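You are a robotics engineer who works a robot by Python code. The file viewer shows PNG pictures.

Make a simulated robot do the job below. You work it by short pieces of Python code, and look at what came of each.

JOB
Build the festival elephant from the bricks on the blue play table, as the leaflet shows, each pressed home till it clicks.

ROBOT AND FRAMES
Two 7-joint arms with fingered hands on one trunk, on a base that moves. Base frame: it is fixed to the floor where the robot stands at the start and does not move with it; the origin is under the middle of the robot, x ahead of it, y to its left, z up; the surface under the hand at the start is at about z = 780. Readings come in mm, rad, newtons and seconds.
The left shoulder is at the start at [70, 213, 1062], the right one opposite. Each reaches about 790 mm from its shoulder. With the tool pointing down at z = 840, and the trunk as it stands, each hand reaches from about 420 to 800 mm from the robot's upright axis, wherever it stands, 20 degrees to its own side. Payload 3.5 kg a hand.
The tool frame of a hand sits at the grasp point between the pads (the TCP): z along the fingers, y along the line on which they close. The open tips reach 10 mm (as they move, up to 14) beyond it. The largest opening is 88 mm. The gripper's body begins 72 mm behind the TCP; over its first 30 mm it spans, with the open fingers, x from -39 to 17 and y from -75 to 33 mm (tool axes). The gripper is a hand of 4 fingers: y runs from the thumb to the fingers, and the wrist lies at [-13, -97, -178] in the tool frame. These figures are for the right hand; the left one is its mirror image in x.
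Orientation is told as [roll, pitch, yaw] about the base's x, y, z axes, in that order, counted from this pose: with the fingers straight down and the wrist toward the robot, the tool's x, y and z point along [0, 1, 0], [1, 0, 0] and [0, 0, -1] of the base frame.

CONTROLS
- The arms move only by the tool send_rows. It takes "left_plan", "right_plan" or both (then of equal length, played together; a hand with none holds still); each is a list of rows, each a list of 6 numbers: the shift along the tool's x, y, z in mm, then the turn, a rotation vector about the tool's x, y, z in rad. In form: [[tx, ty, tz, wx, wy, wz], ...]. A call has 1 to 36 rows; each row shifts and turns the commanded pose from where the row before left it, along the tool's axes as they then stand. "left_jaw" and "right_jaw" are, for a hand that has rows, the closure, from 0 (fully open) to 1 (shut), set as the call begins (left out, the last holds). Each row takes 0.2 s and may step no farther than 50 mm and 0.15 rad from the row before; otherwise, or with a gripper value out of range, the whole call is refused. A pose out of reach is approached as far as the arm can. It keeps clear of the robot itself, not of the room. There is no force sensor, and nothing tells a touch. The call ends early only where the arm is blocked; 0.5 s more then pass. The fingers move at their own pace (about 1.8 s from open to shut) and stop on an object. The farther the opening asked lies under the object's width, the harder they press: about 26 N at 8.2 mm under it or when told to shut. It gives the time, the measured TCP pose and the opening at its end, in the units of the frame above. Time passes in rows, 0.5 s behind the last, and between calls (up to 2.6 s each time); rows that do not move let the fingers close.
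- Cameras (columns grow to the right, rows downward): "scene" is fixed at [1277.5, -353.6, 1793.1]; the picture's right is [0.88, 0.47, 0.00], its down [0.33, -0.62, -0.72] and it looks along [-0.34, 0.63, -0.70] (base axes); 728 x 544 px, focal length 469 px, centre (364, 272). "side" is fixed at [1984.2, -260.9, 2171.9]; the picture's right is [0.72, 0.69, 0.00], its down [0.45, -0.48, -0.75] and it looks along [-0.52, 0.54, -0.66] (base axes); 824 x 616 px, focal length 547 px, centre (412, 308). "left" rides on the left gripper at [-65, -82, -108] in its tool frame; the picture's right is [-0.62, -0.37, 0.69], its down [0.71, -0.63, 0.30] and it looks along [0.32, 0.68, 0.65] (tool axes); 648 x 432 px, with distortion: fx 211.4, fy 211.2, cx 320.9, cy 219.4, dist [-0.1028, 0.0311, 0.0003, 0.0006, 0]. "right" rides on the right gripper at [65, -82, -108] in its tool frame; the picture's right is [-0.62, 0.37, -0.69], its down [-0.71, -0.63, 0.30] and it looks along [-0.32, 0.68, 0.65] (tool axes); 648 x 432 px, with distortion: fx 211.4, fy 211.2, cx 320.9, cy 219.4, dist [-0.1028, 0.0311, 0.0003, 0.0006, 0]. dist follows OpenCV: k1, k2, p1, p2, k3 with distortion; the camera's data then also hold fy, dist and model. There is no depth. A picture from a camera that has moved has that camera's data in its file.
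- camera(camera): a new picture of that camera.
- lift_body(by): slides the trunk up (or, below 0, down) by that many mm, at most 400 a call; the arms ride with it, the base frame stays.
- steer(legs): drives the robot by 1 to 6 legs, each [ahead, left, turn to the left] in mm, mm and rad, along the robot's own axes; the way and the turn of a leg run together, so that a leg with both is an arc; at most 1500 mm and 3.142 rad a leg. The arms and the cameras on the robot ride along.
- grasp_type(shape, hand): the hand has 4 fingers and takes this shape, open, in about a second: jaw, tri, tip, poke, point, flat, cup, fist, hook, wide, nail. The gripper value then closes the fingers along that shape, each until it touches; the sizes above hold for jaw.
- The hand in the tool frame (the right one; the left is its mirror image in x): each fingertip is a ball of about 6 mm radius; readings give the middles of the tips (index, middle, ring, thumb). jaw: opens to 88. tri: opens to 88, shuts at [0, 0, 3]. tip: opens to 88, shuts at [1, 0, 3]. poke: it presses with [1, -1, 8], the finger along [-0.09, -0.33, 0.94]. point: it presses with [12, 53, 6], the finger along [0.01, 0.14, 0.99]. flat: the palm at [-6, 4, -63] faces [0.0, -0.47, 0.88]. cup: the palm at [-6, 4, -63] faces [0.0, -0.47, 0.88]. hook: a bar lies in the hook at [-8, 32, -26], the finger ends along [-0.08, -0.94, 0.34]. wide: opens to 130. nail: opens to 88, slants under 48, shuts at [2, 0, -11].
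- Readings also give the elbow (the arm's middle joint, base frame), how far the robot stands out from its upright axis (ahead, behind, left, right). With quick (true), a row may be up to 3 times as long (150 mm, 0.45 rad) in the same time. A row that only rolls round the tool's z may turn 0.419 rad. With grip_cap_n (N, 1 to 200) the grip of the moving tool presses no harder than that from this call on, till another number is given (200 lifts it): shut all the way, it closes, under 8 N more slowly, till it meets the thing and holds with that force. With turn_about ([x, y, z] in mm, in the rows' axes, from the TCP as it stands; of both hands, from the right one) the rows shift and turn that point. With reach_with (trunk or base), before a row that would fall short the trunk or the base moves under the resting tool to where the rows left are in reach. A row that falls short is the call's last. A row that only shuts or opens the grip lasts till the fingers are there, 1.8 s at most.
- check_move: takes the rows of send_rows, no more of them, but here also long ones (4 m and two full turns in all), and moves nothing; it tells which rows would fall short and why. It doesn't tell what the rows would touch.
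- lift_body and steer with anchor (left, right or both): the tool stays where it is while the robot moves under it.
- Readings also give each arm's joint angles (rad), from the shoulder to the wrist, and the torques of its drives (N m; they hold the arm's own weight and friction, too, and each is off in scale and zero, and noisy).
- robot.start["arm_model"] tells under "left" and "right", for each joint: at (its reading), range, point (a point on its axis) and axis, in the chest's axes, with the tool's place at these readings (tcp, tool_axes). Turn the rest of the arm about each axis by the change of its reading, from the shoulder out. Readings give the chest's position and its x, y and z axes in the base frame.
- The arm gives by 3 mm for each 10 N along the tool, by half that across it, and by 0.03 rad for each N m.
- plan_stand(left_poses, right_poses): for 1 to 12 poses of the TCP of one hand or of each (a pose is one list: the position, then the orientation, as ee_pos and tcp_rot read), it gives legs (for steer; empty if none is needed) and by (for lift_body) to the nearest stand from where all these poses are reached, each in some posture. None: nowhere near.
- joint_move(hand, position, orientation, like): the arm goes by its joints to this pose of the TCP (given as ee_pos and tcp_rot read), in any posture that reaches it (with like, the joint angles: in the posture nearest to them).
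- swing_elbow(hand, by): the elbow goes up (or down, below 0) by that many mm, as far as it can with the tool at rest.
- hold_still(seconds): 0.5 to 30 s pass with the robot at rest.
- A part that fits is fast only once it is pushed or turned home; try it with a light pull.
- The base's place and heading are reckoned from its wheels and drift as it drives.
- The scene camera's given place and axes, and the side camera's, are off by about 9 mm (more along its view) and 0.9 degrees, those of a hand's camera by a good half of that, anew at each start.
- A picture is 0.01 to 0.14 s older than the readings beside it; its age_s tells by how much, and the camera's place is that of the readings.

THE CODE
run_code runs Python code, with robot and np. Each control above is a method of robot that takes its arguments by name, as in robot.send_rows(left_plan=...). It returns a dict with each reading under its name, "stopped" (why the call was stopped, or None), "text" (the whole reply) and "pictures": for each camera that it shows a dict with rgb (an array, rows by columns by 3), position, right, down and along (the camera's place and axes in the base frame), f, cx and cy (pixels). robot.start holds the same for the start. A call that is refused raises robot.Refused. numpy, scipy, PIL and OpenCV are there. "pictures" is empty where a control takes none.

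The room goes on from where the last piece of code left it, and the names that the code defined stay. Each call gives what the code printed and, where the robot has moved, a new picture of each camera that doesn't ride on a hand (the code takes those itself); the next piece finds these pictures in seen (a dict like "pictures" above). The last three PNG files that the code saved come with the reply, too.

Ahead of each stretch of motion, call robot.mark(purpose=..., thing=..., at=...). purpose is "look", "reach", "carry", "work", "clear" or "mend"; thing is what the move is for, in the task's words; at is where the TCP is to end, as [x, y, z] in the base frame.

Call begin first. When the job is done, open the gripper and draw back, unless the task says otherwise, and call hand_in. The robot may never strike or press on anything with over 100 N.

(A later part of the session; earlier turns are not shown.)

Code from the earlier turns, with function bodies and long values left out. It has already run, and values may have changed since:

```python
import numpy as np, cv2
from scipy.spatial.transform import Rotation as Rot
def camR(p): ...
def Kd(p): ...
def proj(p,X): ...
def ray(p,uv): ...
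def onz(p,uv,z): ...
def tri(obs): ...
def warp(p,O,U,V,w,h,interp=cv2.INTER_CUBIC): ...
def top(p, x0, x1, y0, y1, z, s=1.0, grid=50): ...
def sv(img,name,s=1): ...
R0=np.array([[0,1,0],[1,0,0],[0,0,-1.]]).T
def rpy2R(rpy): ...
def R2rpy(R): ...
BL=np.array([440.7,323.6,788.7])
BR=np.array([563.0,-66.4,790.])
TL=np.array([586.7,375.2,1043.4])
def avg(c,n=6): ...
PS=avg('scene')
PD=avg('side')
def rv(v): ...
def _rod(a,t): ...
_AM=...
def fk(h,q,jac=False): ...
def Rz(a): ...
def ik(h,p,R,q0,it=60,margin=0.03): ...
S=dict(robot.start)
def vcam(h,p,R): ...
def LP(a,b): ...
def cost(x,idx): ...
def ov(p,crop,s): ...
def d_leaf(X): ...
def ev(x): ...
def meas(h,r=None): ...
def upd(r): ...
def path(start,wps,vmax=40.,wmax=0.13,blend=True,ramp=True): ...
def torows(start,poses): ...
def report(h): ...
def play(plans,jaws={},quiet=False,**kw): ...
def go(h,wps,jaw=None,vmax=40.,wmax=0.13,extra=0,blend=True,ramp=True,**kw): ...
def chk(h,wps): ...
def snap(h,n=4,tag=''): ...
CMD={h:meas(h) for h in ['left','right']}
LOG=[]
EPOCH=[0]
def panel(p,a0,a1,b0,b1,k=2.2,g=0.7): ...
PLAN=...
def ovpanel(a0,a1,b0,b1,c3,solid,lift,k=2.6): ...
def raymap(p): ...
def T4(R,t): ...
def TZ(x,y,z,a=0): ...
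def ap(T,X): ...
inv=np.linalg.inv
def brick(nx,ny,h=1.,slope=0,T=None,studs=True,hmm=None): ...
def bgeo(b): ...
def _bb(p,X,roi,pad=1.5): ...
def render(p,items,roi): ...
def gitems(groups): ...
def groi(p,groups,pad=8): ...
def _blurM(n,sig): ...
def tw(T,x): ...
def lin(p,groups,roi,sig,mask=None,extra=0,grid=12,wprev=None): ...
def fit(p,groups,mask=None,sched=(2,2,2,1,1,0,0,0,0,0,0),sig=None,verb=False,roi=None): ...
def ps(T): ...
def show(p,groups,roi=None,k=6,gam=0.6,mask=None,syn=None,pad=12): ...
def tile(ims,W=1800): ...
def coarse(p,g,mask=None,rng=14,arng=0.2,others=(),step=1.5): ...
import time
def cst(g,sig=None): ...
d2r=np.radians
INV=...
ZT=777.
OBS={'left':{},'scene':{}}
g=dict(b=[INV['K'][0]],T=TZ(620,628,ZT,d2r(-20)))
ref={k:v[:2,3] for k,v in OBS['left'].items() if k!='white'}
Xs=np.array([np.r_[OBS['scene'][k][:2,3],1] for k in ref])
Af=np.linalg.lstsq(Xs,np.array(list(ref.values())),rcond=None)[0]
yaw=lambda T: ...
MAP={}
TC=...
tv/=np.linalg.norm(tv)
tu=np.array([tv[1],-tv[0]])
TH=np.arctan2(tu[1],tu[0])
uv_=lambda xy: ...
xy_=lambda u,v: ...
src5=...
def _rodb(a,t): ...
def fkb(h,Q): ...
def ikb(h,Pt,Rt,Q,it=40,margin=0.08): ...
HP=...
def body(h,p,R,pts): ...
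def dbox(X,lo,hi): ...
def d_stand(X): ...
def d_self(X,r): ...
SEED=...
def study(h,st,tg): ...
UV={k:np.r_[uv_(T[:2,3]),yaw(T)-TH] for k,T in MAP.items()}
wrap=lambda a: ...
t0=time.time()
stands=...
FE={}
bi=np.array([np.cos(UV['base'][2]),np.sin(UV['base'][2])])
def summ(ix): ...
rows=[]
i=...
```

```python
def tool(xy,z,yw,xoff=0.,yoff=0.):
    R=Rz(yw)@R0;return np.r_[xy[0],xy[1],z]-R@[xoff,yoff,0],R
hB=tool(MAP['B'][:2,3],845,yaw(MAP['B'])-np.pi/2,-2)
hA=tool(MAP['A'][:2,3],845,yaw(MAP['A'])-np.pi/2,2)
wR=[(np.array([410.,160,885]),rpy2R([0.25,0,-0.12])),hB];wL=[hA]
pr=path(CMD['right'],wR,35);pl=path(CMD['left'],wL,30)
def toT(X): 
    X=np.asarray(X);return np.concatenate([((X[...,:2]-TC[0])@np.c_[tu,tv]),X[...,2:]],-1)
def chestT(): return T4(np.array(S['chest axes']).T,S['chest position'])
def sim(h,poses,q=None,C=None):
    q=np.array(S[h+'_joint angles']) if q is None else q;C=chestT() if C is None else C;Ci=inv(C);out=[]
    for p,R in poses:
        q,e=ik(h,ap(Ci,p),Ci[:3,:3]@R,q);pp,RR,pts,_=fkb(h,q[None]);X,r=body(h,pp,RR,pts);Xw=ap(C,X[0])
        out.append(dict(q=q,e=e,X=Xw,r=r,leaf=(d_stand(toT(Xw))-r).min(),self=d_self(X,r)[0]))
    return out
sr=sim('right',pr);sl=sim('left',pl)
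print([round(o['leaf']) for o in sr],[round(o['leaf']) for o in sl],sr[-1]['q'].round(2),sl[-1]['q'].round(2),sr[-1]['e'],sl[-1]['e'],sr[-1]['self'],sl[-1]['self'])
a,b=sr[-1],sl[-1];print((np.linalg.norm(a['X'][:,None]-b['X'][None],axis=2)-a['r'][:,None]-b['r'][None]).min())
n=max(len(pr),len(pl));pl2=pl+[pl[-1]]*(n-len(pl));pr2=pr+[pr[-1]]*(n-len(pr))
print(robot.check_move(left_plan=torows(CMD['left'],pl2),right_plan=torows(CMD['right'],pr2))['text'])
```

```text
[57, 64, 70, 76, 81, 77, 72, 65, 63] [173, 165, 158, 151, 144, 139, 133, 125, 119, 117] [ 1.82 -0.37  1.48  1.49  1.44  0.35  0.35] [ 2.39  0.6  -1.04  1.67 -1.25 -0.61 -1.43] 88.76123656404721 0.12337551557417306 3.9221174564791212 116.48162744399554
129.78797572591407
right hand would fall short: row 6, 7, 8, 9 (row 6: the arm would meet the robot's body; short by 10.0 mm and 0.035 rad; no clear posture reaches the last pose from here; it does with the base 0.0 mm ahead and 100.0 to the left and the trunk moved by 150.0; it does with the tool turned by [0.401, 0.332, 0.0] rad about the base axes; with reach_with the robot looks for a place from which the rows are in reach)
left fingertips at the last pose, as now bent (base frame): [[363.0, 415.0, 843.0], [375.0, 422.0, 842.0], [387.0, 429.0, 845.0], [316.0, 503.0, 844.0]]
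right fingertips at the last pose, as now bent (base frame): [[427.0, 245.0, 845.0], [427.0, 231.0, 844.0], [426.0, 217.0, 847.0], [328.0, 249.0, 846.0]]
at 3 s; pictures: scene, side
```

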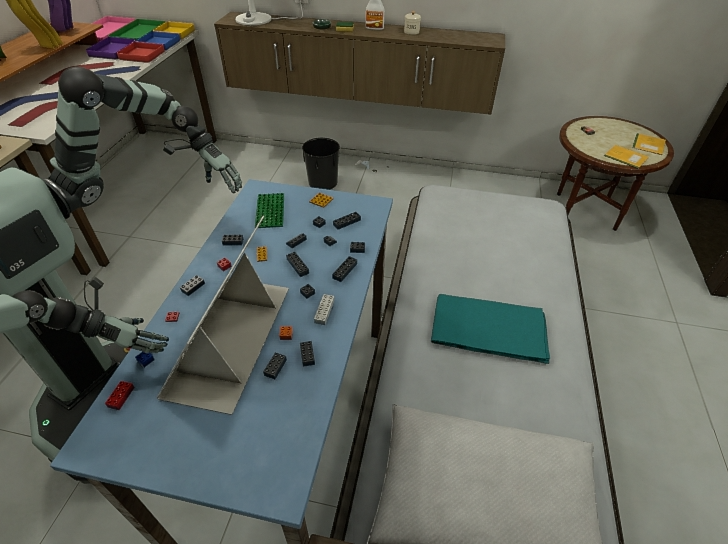

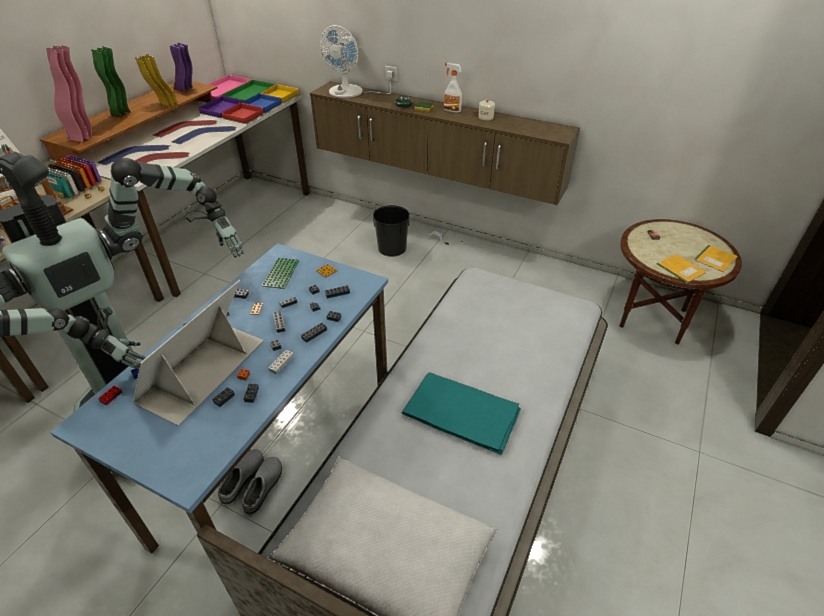

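```python
SEED['right']=np.array([[2.6,0.1,1.3,1.7,1.1,-.3,.3],[2.0,.5,1.1,1.6,.6,.3,.3],[1.3,.8,1.1,1.6,0,.6,0],[.7,.4,.4,1.5,0,.5,0],[0.,1.0,.6,2.,0,1.,0],[1.,1.5,1.3,2.,0,.8,0]])
SEED['left']=SEED['right']*[1,1,-1,1,-1,1,-1]
def study(h,st,tg):
    n=len(st);ns=len(SEED[h]);st=np.repeat(st,ns,0);tg=np.repeat(tg,ns,0);Q=np.tile(SEED[h],(n,1))
    Rb=_rodb([0,0,1],st[:,2]);o=st[:,[0,1,3]]
    Pt=np.einsum('nji,nj->ni',Rb,tg[:,:3]-o);Rt=_rodb([0,0,1],tg[:,3]-st[:,2])@R0
    Q,e,p,R,pts=ikb(h,Pt,Rt,Q,35,0.15);X,r=body(h,p,R,pts);ds=d_self(X,r)
    Xw=X@Rb.transpose(0,2,1)+o[:,None];cl=(d_stand(Xw)-r).min(1);cl=np.minimum(cl,ds+10)
    cl=np.where((e<1)&(Q[:,3]>0.45),cl,-999)
    return cl.reshape(n,ns),Q.reshape(n,ns,7)
bj=np.array([-bi[1],bi[0]])
def puv(nm):
    i0,i1,j0,j1,z,h,kd=PLAN[nm];return np.r_[UV['base'][:2]+bi*((i0+i1)/2-6)*16+bj*((j0+j1)/2-3)*16,ZT+3+z*19.2+13]
for k,z in dict(yel24=4,redpl=5,orange=13/3,blue=16/3,yel44=19/3,red22=20/3).items():
    a=list(PLAN[k]);a[4]=z;a[5]=1/3 if a[5]<1 else 1;PLAN[k]=tuple(a)
def feas(h,stands,uvz,a,up=40):
    return np.minimum(*[study(h,stands,np.tile([uvz[0],uvz[1],uvz[2]+dz,a],(len(stands),1)))[0].max(1) for dz in(0,up)])
def table(stands,picks,places):
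    F={}
    for h in['left','right']:
        for k in range(4):
            for nm in picks: a=wrap(UV[nm][2]+k*np.pi/2);F[nm,h,round(np.degrees(a))]=feas(h,stands,[*UV[nm][:2],790],a,50)
            for nm in places: a=wrap(UV['base'][2]+k*np.pi/2);F['>'+nm,h,round(np.degrees(a))]=feas(h,stands,puv(nm),a,35)
    for i,st in enumerate(stands):
        print(st[:2],round(np.degrees(st[2])),st[3],' '.join(nm+':'+','.join(h[0]+str(a) for (n_,h,a),v in F.items() if n_==nm and v[i]>20) for nm in picks+['>'+x for x in places]))
    return F
stands=np.array([[u,v,d2r(hd),z] for u,v,hd in[(-200,780,0),(-220,700,5),(-200,680,15),(-230,780,12),(-250,660,0),(-300,720,10)] for z in(1060,1150,1240)])
F=table(stands,['A','B','H','J','E','F','G'],['leg1a','trunk0','bodyF','white','red22'])
```

```text
[-200.  780.] 0 1060.0 A:r104 B:l-113,r157 H:l9 J:l-29,l-119,r61 E:r-46 F:r-19 G:l46,l-44 >leg1a:l-72,l108,l-162,r108 >trunk0:l108,l-162,r18,r108 >bodyF:l-72,l108,r108 >white:l108,r108 >red22:l108,r108
[-200.  780.] 0 1150.0 A:l-166,l-76,r104 B:l-113,r157 H: J:l-29,l61,l-119,r61 E:l-46,r-46 F:r-19 G:l46,l-44 >leg1a:l-72,l108,l-162,r108 >trunk0:l-72,l18,l108,l-162,r18,r108 >bodyF:l-72,l108,l-162,r108 >white:l-72,l108,l-162,r108 >red22:l108,r108
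[-200.  780.] 0 1240.0 A:l-166,l-76,r14,r104,r-166 B:r67,r157,r-113 H: J:l-29,l61,r61 E:l-46,r-46 F: G:l46,l-44 >leg1a:l-72,l18,l108,l-162 >trunk0:l-72,l18,l-162,r18,r108 >bodyF:l-72,l18,l108,l-162,r108 >white:l-72,l108,l-162,r18,r108 >red22:l-72,l108,l-162,r108
[-220.  700.] 5 1060.0 A:r104 B:l-113,r157 H: J:l-29,r61 E: F: G:l46,l-44 >leg1a:l-72,l108,l-162 >trunk0:l-72,l108,l-162,r108 >bodyF:l-72,l108,l-162 >white:l-72,l108,l-162,r108 >red22:l-72,l108,l-162
[-220.  700.] 5 1150.0 A:l-166,l-76,r104 B:l-113,r157,r-113 H: J:l-29,l61 E:l-46 F: G:l46,l-44 >leg1a:l-72,l108,l-162 >trunk0:l-72,l108,l-162,r108 >bodyF:l-72,l-162 >white:l-72,l-162,r108 >red22:l-72,l108,l-162
[-220.  700.] 5 1240.0 A:l-166,l-76,r14,r104 B:l-113,r67,r157,r-113 H: J:l-29,l61 E:l-46,r-46 F: G: >leg1a:l-72,l18,l108,l-162 >trunk0:l-72,l18,l108,l-162,r108 >bodyF:l-72,l18,l108,l-162 >white:l-72,l18,l108,l-162,r108 >red22:l-72,l-162
[-200.  680.] 15 1060.0 A:l-76,r104 B:l-113 H:r9 J:l-29,r61 E:l-46,r-46 F:r-19 G:l46,l-44 >leg1a:l-72,l108,l-162,r108 >trunk0:l-72,l-162,r108 >bodyF:l-72,l-162,r108 >white:l-162,r108 >red22:l-72,l-162,r108
[-200.  680.] 15 1150.0 A:l-76,r104 B:l-113 H: J:l-29,l61,r61 E:l-46,r-46 F:r-19 G: >leg1a:l-72,l18,l108,l-162 >trunk0:l-72,l-162,r18,r108 >bodyF:l-72,l108,l-162,r108 >white:l-72,l108,l-162,r108 >red22:l-72,l-162,r108
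[-200.  680.] 15 1240.0 A:l14,l-76,r14,r104 B:r157,r-113 H: J:l-29,l61,r61 E:l-46,r-46 F: G: >leg1a:l-72,l18,l108,l-162 >trunk0:l-72,l18,l-162,r18,r108 >bodyF:l-72,l18,l108,l-162,r108 >white:l-72,l18,l108,l-162,r108 >red22:l-72,l108,l-162,r108
[-230.  780.] 12 1060.0 A: B:r157 H:r9 J:l-29,r61 E:l-46,r-46 F:r-19 G:l-44,r46 >leg1a:l-72,l108,l-162,r108 >trunk0:l-162,r18,r108 >bodyF:l-162,r108 >white:l-162,r18,r108 >red22:l-162,r108
[-230.  780.] 12 1150.0 A:l-76,r104 B:r157 H: J:l-29,r-29,r61 E:r-46,r-136 F:r-19 G: >leg1a:l-72,l108,l-162,r108 >trunk0:l-72,l18,l-162,r18,r108 >bodyF:l-72,l108,l-162,r108 >white:l-162,r18,r108 >red22:l-162,r108
[-230.  780.] 12 1240.0 A:l-76,r14,r104 B:r67,r157,r-113 H: J:l-29,r61 E:r-46 F: G: >leg1a:l-72,l18,l108,l-162,r108 >trunk0:l-72,l18,r18,r108 >bodyF:l-72,l18,l108,l-162,r18,r108 >white:l-72,l18,l-162,r18,r108 >red22:l-72,l108,l-162,r108
[-250.  660.] 0 1060.0 A:l104,r104 B:r157,r-113 H:l9 J:l-29,l61 E:l-46 F:l-19 G:l46 >leg1a:l-72,l-162 >trunk0:l-72,l-162 >bodyF:l-72,l-162 >white:l-72,l-162 >red22:l-72,l-162
[-250.  660.] 0 1150.0 A:l104,l-166,l-76,r14,r104 B:l-113,l-23,r157,r-113 H: J:l-29,l61 E:l-46 F: G:l46 >leg1a:l-72,l18,l108,l-162 >trunk0:l-72,l18,l108,l-162 >bodyF:l-72,l18,l108,l-162 >white:l-72,l-162 >red22:l-72,l-162
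[-250.  660.] 0 1240.0 A:l14,l-166,l-76,r14,r104 B:l-113,l-23,r67,r157,r-113,r-23 H: J:l-29,l61 E:l-46 F: G: >leg1a:l-72,l18,l108,l-162 >trunk0:l-72,l18,l108,l-162 >bodyF:l-72,l18,l108,l-162 >white:l-72,l18,l108,l-162 >red22:l-72,l108,l-162
[-300.  720.] 10 1060.0 A:l14,l-76,r14,r104,r-166 B:r157,r-113 H: J:l-29,r61 E:l-46,r-46 F: G: >leg1a:l-72,l-162 >trunk0:l-72,l-162,r18,r108 >bodyF:l-72,l-162,r108 >white:l-72,l-162,r18,r108 >red22:l-72,l-162,r108
[-300.  720.] 10 1150.0 A:l14,l-76,r14,r104,r-166 B:r157,r-113 H: J:l-29 E:r-46 F: G: >leg1a:l-72,l18,l108,l-162 >trunk0:l-72,l18,l-162,r18,r108 >bodyF:l-72,l108,l-162 >white:l-72,l-162,r18,r108 >red22:l-72,l-162,r108
[-300.  720.] 10 1240.0 A:l14,l-76,r14,r104 B:r67,r157,r-113,r-23 H: J: E: F: G: >leg1a:l-72,l18,l108,l-162 >trunk0:l-72,l18,r18,r108 >bodyF:l-72,l18,l108,l-162 >white:l-72,l18,l-162,r18,r108 >red22:l-72,l108,l-162,r108
at 3 s; pictures: none, as the robot has not moved
```

```python
print('legs',toT(onz(PS,[(85,273),(105,265),(142,131),(213,139),(322,185)],0))[:,:2].round(),toT(onz(PD,[(159,298),(177,295),(45,388),(20,395),(153,551),(383,380)],0))[:,:2].round())
def standT(u,v,hd): return TZ(*xy_(u,v),0,TH+hd)
def robT(): x,y,a=S['robot x, y, heading'];return TZ(x,y,0,a)
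M=standT(-185,755,0);print(ps(M))
rel=robT()@inv(M)
def relpose(pose,T): return ap(T,pose[0]),T[:3,:3]@pose[1]
hB=tool(MAP['B'][:2,3],865,yaw(MAP['B'])+np.pi/2,-2);hA=tool(MAP['A'][:2,3],865,yaw(MAP['A'])-np.pi/2,2)
tB=relpose(hB,rel);tA=relpose(hA,rel);print(tB[0],R2rpy(tB[1]),tA[0],R2rpy(tA[1]))
up=np.array([0,0,100.]);C=chestT();C[2,3]+=100
st=lambda h:(CMD[h][0]+up,CMD[h][1])
wR=[(np.array([370.,-130,950]),rpy2R([0.25,0,0.9])),(np.array([270.,-200,900]),rpy2R([0,0,2.0])),tB];wL=[tA]
pr=path(st('right'),wR,35);pl=path(st('left'),wL,35)
sr=sim('right',pr,C=C);sl=sim('left',pl,C=C)
def brief(ss):
    for o in ss[::max(1,len(ss)//6)]+[ss[-1]]: print(o['q'].round(2),'e',round(o['e']),'leaf',round(o['leaf']),'self',round(o['self']),'elbow',o['X'][len(HP)+4].round())
brief(sr);brief(sl)
def armdist(a,b): return (np.linalg.norm(a['X'][:,None]-b['X'][None],axis=2)-a['r'][:,None]-b['r'][None]).min()
print(len(pr),len(pl),[round(armdist(sr[min(i,len(sr)-1)],sl[min(i,len(sl)-1)])) for i in range(max(len(sr),len(sl)))])
dn=lambda P:[(p-up,R) for p,R in P]
n=max(len(pr),len(pl));pad=lambda P,n:P+[P[-1]]*(n-len(P))
print(robot.check_move(left_plan=torows(CMD['left'],dn(pad(pl,n))),right_plan=torows(CMD['right'],dn(pad(pr,n))))['text'])
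```

```text
legs [[-1104.  1225.]
 [-1033.  1303.]
 [-1625.  2759.]
 [-1021.  2742.]
 [  -41.  2286.]] [[-1095.  1209.]
 [-1016.  1279.]
 [-1084.   414.]
 [-1158.   327.]
 [   59.    28.]
 [  460.  1225.]]
(89.03 370.32 0.00) yaw 17.66 pitch 0.00 roll 0.00
[ 236.3807644 -209.2944885  865.       ] [0.         0.         2.73836572] [268.17634708   7.82112011 865.        ] [ 0.          0.         -1.33396913]
[1.94 0.53 1.04 2.18 0.48 0.66 0.17] e 0 leaf 111 self 101 elbow [ 324. -343. 1243.]
[ 2.04  0.84  0.92  2.27  0.35  0.29 -0.52] e 0 leaf 155 self 131 elbow [ 269. -418. 1241.]
[ 2.19  1.02  0.81  2.31  0.49 -0.06 -1.05] e 0 leaf 203 self 138 elbow [ 222. -454. 1246.]
[ 2.24  1.13  0.72  2.32  0.56 -0.3  -1.63] e 0 leaf 244 self 134 elbow [ 196. -472. 1234.]
[ 2.27  1.15  0.63  2.34  0.68 -0.46 -2.19] e 0 leaf 290 self 131 elbow [ 189. -476. 1231.]
[ 2.21  0.99  0.59  2.33  0.74 -0.55 -2.65] e 0 leaf 331 self 102 elbow [ 226. -451. 1247.]
[ 2.11  0.77  0.59  2.31  0.77 -0.56 -2.95] e 0 leaf 330 self 93 elbow [ 274. -407. 1256.]
[ 2.11  0.77  0.59  2.31  0.77 -0.56 -2.95] e 0 leaf 330 self 93 elbow [ 274. -407. 1256.]
[ 2.77  0.09 -1.32  2.1  -1.06 -0.34 -0.66] e 0 leaf 209 self 58 elbow [ 183.  265. 1431.]
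[ 2.74  0.03 -1.29  2.3  -1.1  -0.3  -0.88] e 0 leaf 191 self 50 elbow [ 192.  247. 1430.]
[ 2.7  -0.02 -1.22  2.47 -1.12 -0.25 -1.09] e 0 leaf 180 self 43 elbow [ 204.  233. 1425.]
[ 2.4  -0.12 -1.26  2.48 -1.44 -0.21 -1.18] e 25 leaf 168 self 27 elbow [ 276.  204. 1375.]
[ 2.32 -0.2  -1.06  2.48 -1.44 -0.12 -1.23] e 45 leaf 161 self 18 elbow [ 295.  177. 1352.]
[ 2.24 -0.35 -0.85  2.48 -1.44  0.04 -1.25] e 52 leaf 162 self 4 elbow [ 305.  131. 1322.]
[ 2.13 -0.37 -0.65  2.48 -1.44  0.21 -1.43] e 50 leaf 175 self 8 elbow [ 321.  121. 1290.]
[ 2.31 -0.37 -0.07  2.48 -0.93  0.43 -1.25] e 21 leaf 213 self -8 elbow [ 293.  107. 1326.]
[ 2.29 -0.37  0.12  2.47 -0.78  0.52 -1.25] e 0 leaf 240 self -8 elbow [ 295.  102. 1319.]
[ 2.29 -0.37  0.12  2.47 -0.78  0.52 -1.25] e 0 leaf 240 self -8 elbow [ 295.  102. 1319.]
25 17 [312, 314, 316, 316, 316, 316, 314, 292, 269, 242, 210, 187, 168, 127, 108, 94, 90, 91, 94, 96, 100, 106, 114, 124, 125]
left hand would fall short: row 6, 7, 8, 9, 10, 11, 12 (row 6: joint 4 at its end (1 is at the shoulder); short by 20.0 mm and 0.052 rad; another posture of the arm reaches the last pose; with reach_with the robot looks for a place from which the rows are in reach)
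left fingertips at the last pose, as now bent (base frame): [[274.0, -40.0, 762.0], [287.0, -38.0, 761.0], [301.0, -35.0, 764.0], [255.0, 57.0, 763.0]]
right fingertips at the last pose, as now bent (base frame): [[189.0, -197.0, 764.0], [194.0, -184.0, 763.0], [199.0, -171.0, 766.0], [282.0, -231.0, 765.0]]
at 3 s; pictures: scene, side
```

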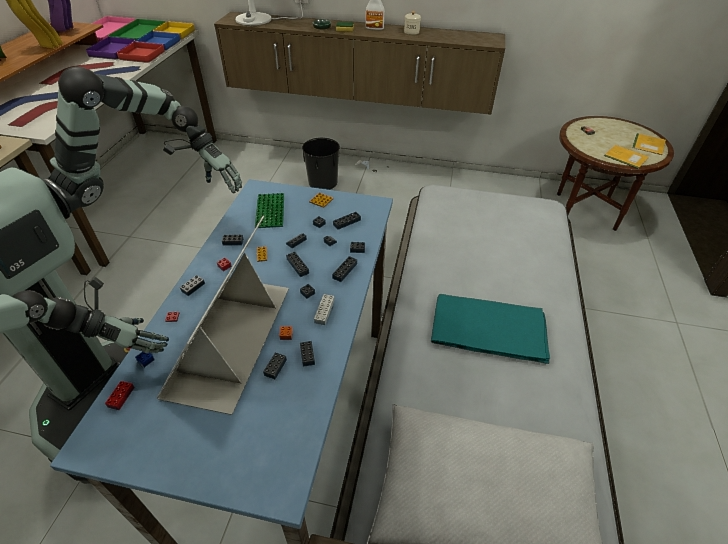

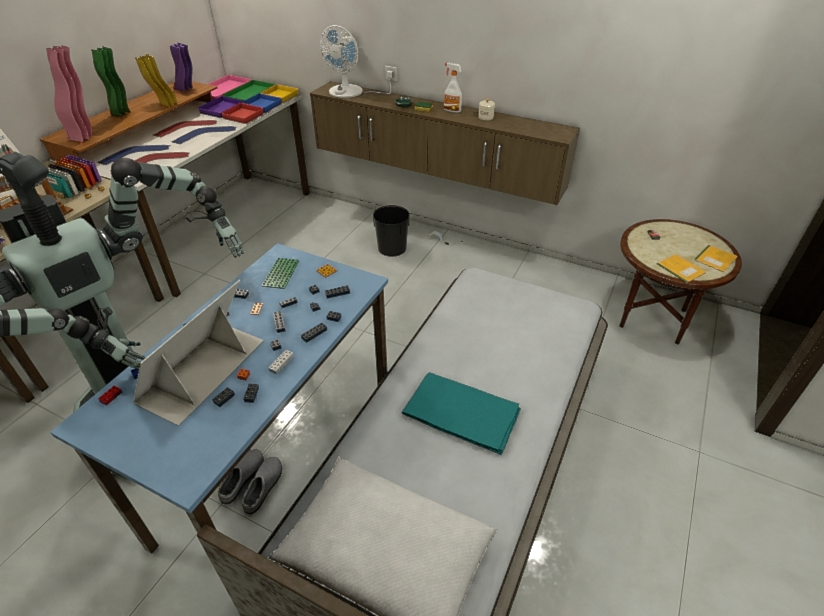

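```python
stands=np.array([[u,v,d2r(hd),z] for u,v,hd in[(-310,740,20),(-330,800,20),(-290,780,30),(-250,790,40),(-230,760,35),(-270,840,30)] for z in(1060,1150,1240)])
def table(stands,picks,places,hands=('left','right')):
    F={}
    for h in hands:
        for k in range(4):
            for nm in picks: a=wrap(UV[nm][2]+k*np.pi/2);F[nm,h,round(np.degrees(a))]=feas(h,stands,[*UV[nm][:2],790],a,50)
            for nm in places: a=wrap(UV['base'][2]+k*np.pi/2);F['>'+nm,h,round(np.degrees(a))]=feas(h,stands,puv(nm),a,35)
    for i,st in enumerate(stands):
        print(int(st[0]),int(st[1]),round(np.degrees(st[2])),int(st[3]),' '.join(nm+':'+','.join((h[0] if len(hands)>1 else '')+str(a) for (n_,h,a),v in F.items() if n_==nm and v[i]>20) for nm in picks+['>'+x for x in places]))
    return F
F=table(stands,['A','B','H','J','E','F','G','K','L','red24','yel24','yel44'],['leg1a','trunk0','white','red22'],('right',))
```

```text
-310 740 20 1060 A:104,-166 B:157 H: J:-29,61 E:-46 F: G: K:44 L:-33,57 red24:89,179,-91,-1 yel24:-157,-67,23 yel44: >leg1a:108 >trunk0:18,108 >white:18,108 >red22:18,108
-310 740 20 1150 A:14,104,-166,-76 B:157,-113 H: J:61 E:-46 F: G: K:44 L:-33,57 red24:89,179,-91,-1 yel24:-157,-67,23 yel44: >leg1a:18,108 >trunk0:18,108 >white:18,108 >red22:18,108
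-310 740 20 1240 A:14,104,-166 B:67,157,-113 H: J: E:-46 F: G: K: L:-33,57 red24:179,-91,-1 yel24:-67,23 yel44: >leg1a:18,108 >trunk0:18,108 >white:18,108 >red22:18,108
-330 800 20 1060 A:104,-166,-76 B:67,157,-113 H: J:-29,61 E:-46 F: G: K:44 L:-33,57 red24:179,-91,-1 yel24:-157,-67,23 yel44:71 >leg1a:18,108 >trunk0:18,108,-162 >white:18,108 >red22:18,108
-330 800 20 1150 A:104,-166,-76 B:67,157,-113 H: J:61 E:-46 F: G: K:44 L:-33,57 red24:-91,-1 yel24:-157,-67,23 yel44: >leg1a:18,108 >trunk0:18,108 >white:18,108 >red22:18,108
-330 800 20 1240 A:14,104,-166,-76 B:67,157,-113 H: J: E:-46 F: G: K: L:-33,57 red24:-91,-1 yel24:-67,23 yel44: >leg1a:18,108 >trunk0:18,108 >white:18,108 >red22:18,108
-290 780 30 1060 A:-166,-76 B: H:9 J:-29,61 E:-46,-136 F:-19 G:46 K:-46,44 L:147,-123,-33,57 red24:89,-91,-1 yel24:-157,-67 yel44:-19,71 >leg1a:18,108,-162 >trunk0:-72,18,108,-162 >white:18,108,-162 >red22:18,108,-162
-290 780 30 1150 A:104,-166,-76 B:157 H:9 J:-29,61 E:-46,-136 F:-19 G:46 K:-46,44 L:147,-123,-33,57 red24:-91,-1 yel24:-157,-67,23 yel44:-19,71 >leg1a:18,108,-162 >trunk0:-72,18,108,-162 >white:18,108,-162 >red22:18,108,-162
-290 780 30 1240 A:14,104,-166,-76 B:67,157,-113 H: J:-29,61 E:-46 F:-19 G: K:44 L:147,-33,57 red24:179,-91,-1 yel24:-157,-67,23 yel44:71 >leg1a:18,108 >trunk0:18,108,-162 >white:18,108,-162 >red22:18,108,-162
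-250 790 40 1060 A: B: H:9 J:-29,61,151,-119 E:-46,-136 F:-19 G:46,-44 K:-46,44,134 L:147,-123,-33,57 red24:179,-91,-1 yel24:-157 yel44:-19,71 >leg1a:18,108,-162 >trunk0:-72,108,-162 >white:-72,108,-162 >red22:18,108,-162
-250 790 40 1150 A:-166 B:157 H:9 J:-29,61,151 E:-46,-136 F:-19 G:46 K:-46,44,134 L:147,-123,-33,57 red24:179,-91,-1 yel24:-157,-67 yel44:-19,71 >leg1a:18,108,-162 >trunk0:-72,108,-162 >white:-72,108,-162 >red22:18,108,-162
-250 790 40 1240 A:104,-166,-76 B:67,157 H:9 J:-29,61 E:-46,-136 F:-19 G:46 K:-46,44 L:147,-123,-33,57 red24:-91,-1 yel24:-157,-67,23 yel44:-19,71 >leg1a:18,108,-162 >trunk0:-72,18,108,-162 >white:-72,18,108,-162 >red22:18,108,-162
-230 760 35 1060 A:-166 B: H:9 J:-29,61,151,-119 E:-46,-136 F:-19 G:46 K:-46,44,134 L:147,-123,-33,57 red24:89,179,-91,-1 yel24:-157,-67 yel44:71 >leg1a:18,108,-162 >trunk0:-72,108,-162 >white:18,108,-162 >red22:18,108,-162
-230 760 35 1150 A:-166,-76 B: H:9 J:-29,61,151 E:-46,-136 F:-19 G:46 K:-46,44,134 L:147,-123,-33,57 red24:89,179,-91,-1 yel24:-157,-67 yel44:-19,71 >leg1a:18,108,-162 >trunk0:-72,18,108,-162 >white:18,108,-162 >red22:18,108,-162
-230 760 35 1240 A:104,-166,-76 B:67,157 H:9 J:-29,61 E:-46,-136 F:-19 G:46 K:-46,44 L:147,-123,-33,57 red24:179,-91,-1 yel24:-157,-67,23 yel44:-19,71 >leg1a:18,108 >trunk0:-72,18,108,-162 >white:18,108,-162 >red22:18,108,-162
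-270 840 30 1060 A: B:67,157 H:9 J:-29,61,151,-119 E:-46,-136 F:-19 G:46 K:-46,44 L:147,-123,-33,57 red24:179,-91,-1 yel24:-157,-67 yel44:-19,71 >leg1a:18,108,-162 >trunk0:-72,108,-162 >white:108,-162 >red22:18,108,-162
-270 840 30 1150 A:-166 B:67,157 H:9 J:-29,61 E:-46,134,-136 F:-19 G:46 K:-46,44 L:147,-123,-33,57 red24:-91,-1 yel24:-157,-67 yel44:-19,71 >leg1a:18,108,-162 >trunk0:-72,18,108,-162 >white:-72,108,-162 >red22:18,108,-162
-270 840 30 1240 A:104,-166,-76 B:67,157,-113 H:9 J:-29,61 E:-46 F:-19 G:46 K:-46,44 L:147,-123,-33,57 red24:-91 yel24:-157,-67,23 yel44:-19,71 >leg1a:18,108,-162 >trunk0:-72,18,108,-162 >white:-72,18,108,-162 >red22:18,108,-162
at 3 s; pictures: none, as the robot has not moved
```

```python
stands=np.array([[u,v,d2r(hd),z] for u in(-130,-190) for v in (380,480,580,680,780) for hd in(30,50,70,90) for z in(1100,1190,1275)])
for nm in['C','D','orange','white','I']:
    for h in['right']:
        for k in range(4):
            a=wrap(UV[nm][2]+k*np.pi/2)
            b=feas(h,stands,[*UV[nm][:2],790],a,60);o=np.argsort(-b)[:7]
            if b.max()>5: print(nm,h,'yaw',round(np.degrees(a)),'n>20:',(b>20).sum(),[(int(stands[i,0]),int(stands[i,1]),round(np.degrees(stands[i,2])),int(stands[i,3]),int(b[i])) for i in o if b[i]>0])
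```

```text
C right yaw 82 n>20: 0 [(-190, 380, 50, 1190, 13), (-130, 380, 70, 1275, 13), (-190, 380, 50, 1275, 13), (-130, 480, 30, 1275, 13), (-190, 480, 50, 1275, 13), (-130, 380, 50, 1190, 13), (-130, 580, 50, 1190, 13)]
C right yaw 172 n>20: 71 [(-190, 480, 70, 1190, 53), (-130, 580, 70, 1275, 53), (-190, 380, 90, 1190, 53), (-130, 580, 50, 1275, 53), (-190, 480, 50, 1275, 53), (-130, 380, 90, 1100, 53), (-130, 580, 50, 1190, 53)]
C right yaw -98 n>20: 94 [(-130, 480, 90, 1275, 39), (-130, 780, 50, 1190, 39), (-130, 480, 50, 1190, 39), (-130, 580, 90, 1275, 39), (-130, 380, 50, 1275, 39), (-130, 580, 70, 1275, 39), (-130, 580, 50, 1275, 39)]
D right yaw 113 n>20: 56 [(-130, 380, 70, 1275, 110), (-130, 380, 50, 1275, 105), (-130, 380, 70, 1190, 105), (-130, 380, 50, 1190, 101), (-130, 480, 70, 1190, 95), (-130, 480, 50, 1275, 94), (-130, 380, 90, 1190, 92)]
D right yaw -157 n>20: 54 [(-130, 380, 70, 1275, 119), (-130, 380, 90, 1275, 118), (-130, 480, 70, 1275, 112), (-130, 480, 90, 1275, 111), (-130, 580, 70, 1275, 103), (-130, 480, 50, 1275, 101), (-130, 480, 90, 1190, 101)]
D right yaw -67 n>20: 105 [(-130, 680, 70, 1190, 65), (-130, 680, 70, 1275, 65), (-130, 680, 50, 1190, 65), (-130, 680, 50, 1275, 65), (-130, 580, 90, 1190, 65), (-130, 580, 70, 1190, 65), (-130, 580, 70, 1275, 65)]
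D right yaw 23 n>20: 48 [(-130, 380, 30, 1275, 31), (-130, 380, 50, 1275, 31), (-130, 380, 70, 1275, 31), (-130, 380, 50, 1190, 31), (-130, 380, 30, 1190, 31), (-130, 380, 90, 1275, 31), (-130, 480, 70, 1190, 31)]
orange right yaw 102 n>20: 70 [(-130, 380, 90, 1275, 53), (-130, 380, 50, 1275, 53), (-130, 380, 30, 1275, 53), (-130, 580, 30, 1190, 53), (-130, 580, 70, 1275, 53), (-130, 480, 30, 1275, 53), (-130, 580, 50, 1190, 53)]
orange right yaw -168 n>20: 98 [(-130, 680, 70, 1275, 66), (-130, 580, 90, 1275, 66), (-130, 480, 70, 1190, 66), (-130, 680, 50, 1275, 66), (-130, 680, 30, 1190, 66), (-130, 380, 50, 1100, 66), (-130, 580, 50, 1190, 66)]
orange right yaw -78 n>20: 0 [(-130, 480, 90, 1100, 11), (-130, 680, 50, 1275, 10), (-130, 680, 70, 1100, 10), (-190, 780, 50, 1190, 10), (-130, 780, 70, 1100, 10), (-190, 780, 70, 1275, 10), (-130, 780, 90, 1275, 10)]
white right yaw 89 n>20: 93 [(-130, 480, 50, 1275, 100), (-130, 380, 90, 1275, 100), (-130, 480, 70, 1275, 100), (-130, 380, 70, 1275, 100), (-130, 380, 70, 1190, 100), (-130, 480, 50, 1190, 100), (-130, 580, 70, 1190, 98)]
white right yaw 179 n>20: 61 [(-130, 580, 90, 1275, 90), (-130, 680, 70, 1275, 90), (-130, 580, 50, 1275, 90), (-130, 480, 90, 1275, 90), (-130, 680, 50, 1190, 90), (-130, 480, 90, 1190, 90), (-130, 580, 70, 1275, 90)]
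white right yaw -91 n>20: 89 [(-130, 580, 90, 1275, 105), (-130, 780, 90, 1275, 105), (-130, 780, 90, 1190, 105), (-130, 680, 90, 1190, 105), (-130, 780, 90, 1100, 105), (-130, 680, 70, 1275, 105), (-130, 680, 90, 1275, 105)]
white right yaw -1 n>20: 63 [(-130, 680, 30, 1275, 22), (-190, 480, 70, 1275, 22), (-130, 680, 30, 1190, 22), (-130, 580, 90, 1275, 22), (-130, 680, 50, 1190, 22), (-190, 580, 50, 1275, 22), (-130, 580, 70, 1190, 22)]
I right yaw 56 n>20: 0 [(-130, 380, 90, 1100, 9), (-130, 480, 70, 1275, 9), (-130, 380, 90, 1275, 9), (-130, 580, 50, 1275, 9), (-130, 580, 30, 1275, 9), (-130, 580, 50, 1190, 9), (-190, 480, 70, 1190, 9)]
I right yaw 146 n>20: 104 [(-130, 580, 70, 1275, 88), (-130, 680, 70, 1275, 88), (-130, 580, 90, 1275, 88), (-130, 380, 70, 1275, 88), (-130, 480, 70, 1275, 88), (-130, 380, 70, 1190, 88), (-130, 680, 50, 1275, 88)]
I right yaw -124 n>20: 91 [(-130, 580, 70, 1275, 52), (-130, 580, 50, 1275, 51), (-130, 480, 70, 1275, 51), (-130, 680, 70, 1190, 51), (-130, 780, 70, 1275, 51), (-130, 680, 90, 1275, 51), (-190, 780, 30, 1190, 51)]
at 3 s; pictures: none, as the robot has not moved
```

```python
Pst=standT(-285,785,d2r(30));print(ps(Pst))
rel=robT()@inv(Pst)
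hA=tool(MAP['A'][:2,3],875,yaw(MAP['A'])+np.pi/2,-2);tA=relpose(hA,rel);print(tA[0],R2rpy(tA[1]))
up=np.array([0,0,100.]);C=chestT();C[2,3]+=100
wR=[tA];pr=path(st('right'),wR,35);sr=sim('right',pr,C=C);brief(sr)
print(robot.check_move(right_plan=torows(CMD['right'],dn(pr)))['text'])
```

```text
(-15.35 368.56 0.00) yaw 47.66 pitch 0.00 roll 0.00
[ 307.25063855 -203.78682673  875.        ] [0.         0.         1.28402474]
[1.93 0.53 1.04 2.18 0.47 0.67 0.16] e 0 leaf 110 self 101 elbow [ 325. -343. 1241.]
[ 1.93  0.72  0.94  2.26  0.29  0.57 -0.29] e 0 leaf 131 self 120 elbow [ 298. -390. 1229.]
[ 1.95  0.88  0.86  2.31  0.23  0.42 -0.67] e 0 leaf 152 self 135 elbow [ 267. -427. 1220.]
[ 1.99  1.02  0.79  2.35  0.25  0.26 -1.  ] e 0 leaf 174 self 136 elbow [ 236. -454. 1214.]
[ 2.06  1.14  0.72  2.37  0.33  0.12 -1.3 ] e 0 leaf 197 self 115 elbow [ 205. -474. 1208.]
[ 2.13  1.25  0.65  2.39  0.45  0.01 -1.6 ] e 0 leaf 222 self 113 elbow [ 175. -488. 1200.]
[ 2.21  1.36  0.59  2.41  0.62 -0.05 -1.9 ] e 0 leaf 252 self 129 elbow [ 145. -500. 1188.]
[ 2.22  1.38  0.58  2.42  0.65 -0.05 -1.95] e 0 leaf 257 self 133 elbow [ 140. -501. 1185.]
every row is in reach
right fingertips at the last pose, as now bent (base frame): [[316.0, -157.0, 774.0], [330.0, -160.0, 773.0], [344.0, -164.0, 776.0], [293.0, -254.0, 775.0]]
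at 3 s; pictures: scene, side
```

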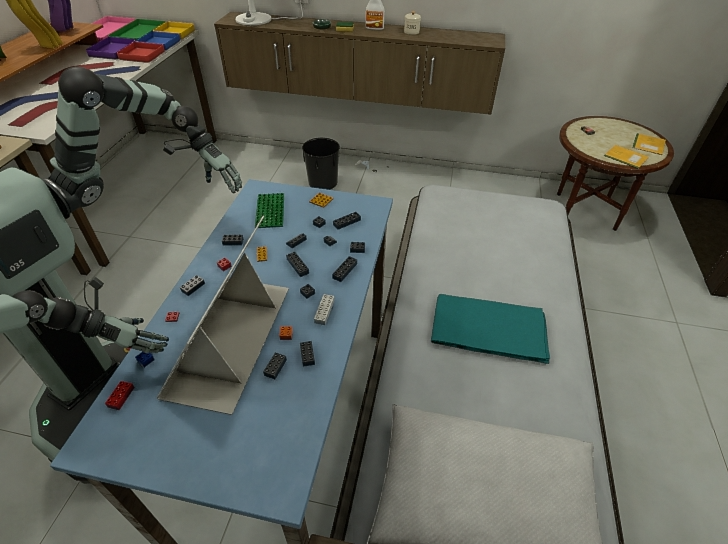

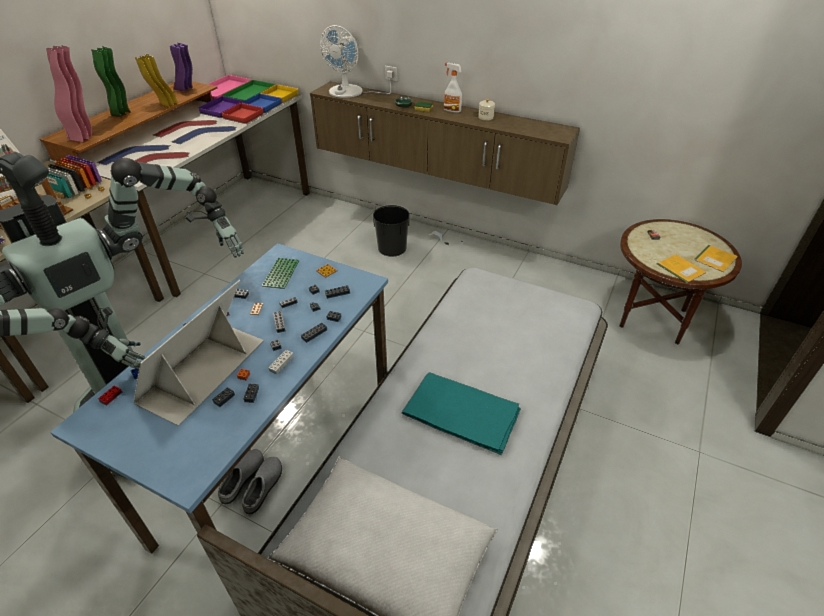

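```python
src6='''
def ride(fn,**kw):
    """a move of base or trunk: the commanded poses ride along"""
    T0=robT();z0=S['chest position'][2];r=fn(**kw);upd(r);LOG.append(r['text'])
    D=robT()@inv(T0)
    if 'by' in kw: D=TZ(0,0,S['chest position'][2]-z0)
    for h in CMD: CMD[h]=relpose(CMD[h],D)
    if r['stopped']: print('STOPPED',r['stopped'])
    return r
def leg(Ta,Tb):
    D=inv(Ta)@Tb;th=yaw(D);d=D[:2,3]
    if abs(th)>1e-4: c=1/np.tan(th/2);d=th/2*np.array([[c,1],[-1,c]])@d
    return [float(d[0]),float(d[1]),float(th)]
def mark(purpose,thing,at): robot.mark(purpose=purpose,thing=thing,at=[round(float(x),1) for x in at])
'''
exec(src6)
mark('reach','grey 2x4 brick',hA[0])
r=ride(robot.lift_body,by=120);report('right')
r=robot.grasp_type(shape='tri',hand='right');upd(r);print(S['right_fingertips'])
A2=snap('right',4,'lifted')
r=go('right',[tA],jaw=0.3,vmax=35);print(S['right_joint angles'],S['right_elbow'],S['right_fingertips'])
A3=snap('right',4,'travel')
mid=Pst@TZ(0,0,0,yaw(robT())+0.2-yaw(Pst));legs=[leg(robT(),mid),leg(mid,Pst)];print(legs)
r=ride(robot.steer,legs=legs);EPOCH[0]+=1;print(r['text']);report('right')
A4=snap('right',6,'hoverA');sv(A4['rgb'],'a.png',2)
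```

```text
right t 4.9 pos [476.3  28.8 994.1] rpy [ 0.78   0.022 -0.158] err [-1.7 -1.2  1.7] [0.    0.002 0.002] w 87.5 stop None
[[6.4, 49.1, 2.1], [-6.6, 49.7, 3.3], [-20.9, -6.0, -43.0], [-0.6, -50.7, 1.7]]
right t 9.2 pos [ 306.3 -206.7  876. ] rpy [ 0.006 -0.002  1.285] err [-1.  -2.9  1. ] [0.004 0.005 0.001] w 63.7 stop None
[2.119, 1.389, 0.597, 2.384, 0.604, -0.031, -2.018] [140.5, -499.3, 1198.6] [[7.3, 37.1, 4.5], [-7.0, 35.9, 3.3], [-21.5, -5.7, -46.8], [0.2, -37.9, 2.8]]
[[22.12166260180376, 368.19059551247875, 0.20000000000000004], [-2.4854060015282376e-14, -5.268491168298375e-14, 0.6328751295809847]]
t: 13.4
left_ee_pos: [-130.9, 934.1, 1122.6]
left_tcp_rot: [0.001, 0.002, 0.841]
left_width: 87.6
left_shape: jaw
left_fingertips: [[-4.9, 49.5, 2.3], [9.0, 50.0, 2.8], [22.8, 50.0, 0.1], [-0.7, -49.7, 1.4]]
left_joint angles: [2.773, 0.098, -1.333, 2.059, -1.049, -0.356, -0.614]
left_joint torques: [5.77, -7.06, -1.93, -4.28, -0.4, 0.36, 0.07]
left_elbow: [-97.5, 682.2, 1451.0]
right_ee_pos: [344.2, 457.7, 876.1]
right_tcp_rot: [0.003, 0.0, 2.129]
right_width: 63.7
right_shape: tri
right_fingertips: [[7.3, 37.1, 4.5], [-7.0, 35.9, 3.3], [-21.5, -5.7, -46.8], [0.2, -37.9, 2.8]]
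right_joint angles: [2.121, 1.389, 0.597, 2.386, 0.604, -0.026, -2.018]
right_joint torques: [9.15, -3.04, 3.05, 2.45, -0.79, -0.15, 0.01]
right_elbow: [453.3, 137.0, 1199.3]
trunk travel left (down, up): [-746.0, 94.0]
robot x, y, heading: [-17.0, 365.3, 0.849]
stands out: [412.0, 265.0, 528.0, 571.0]
chest position: [-11.9, 365.7, 1182.9]
chest axes: [[0.6645, 0.7473, -0.0019], [-0.7473, 0.6645, 0.0005], [0.0016, 0.0011, 1.0]]
right t 13.4 pos [344.2 457.7 876.1] rpy [0.003 0.    2.129] err [ 4.2 -4.3  1.1] [-0.002  0.003 -0.005] w 63.7 stop None
at 13 s; pictures: scene, side, a.png
```

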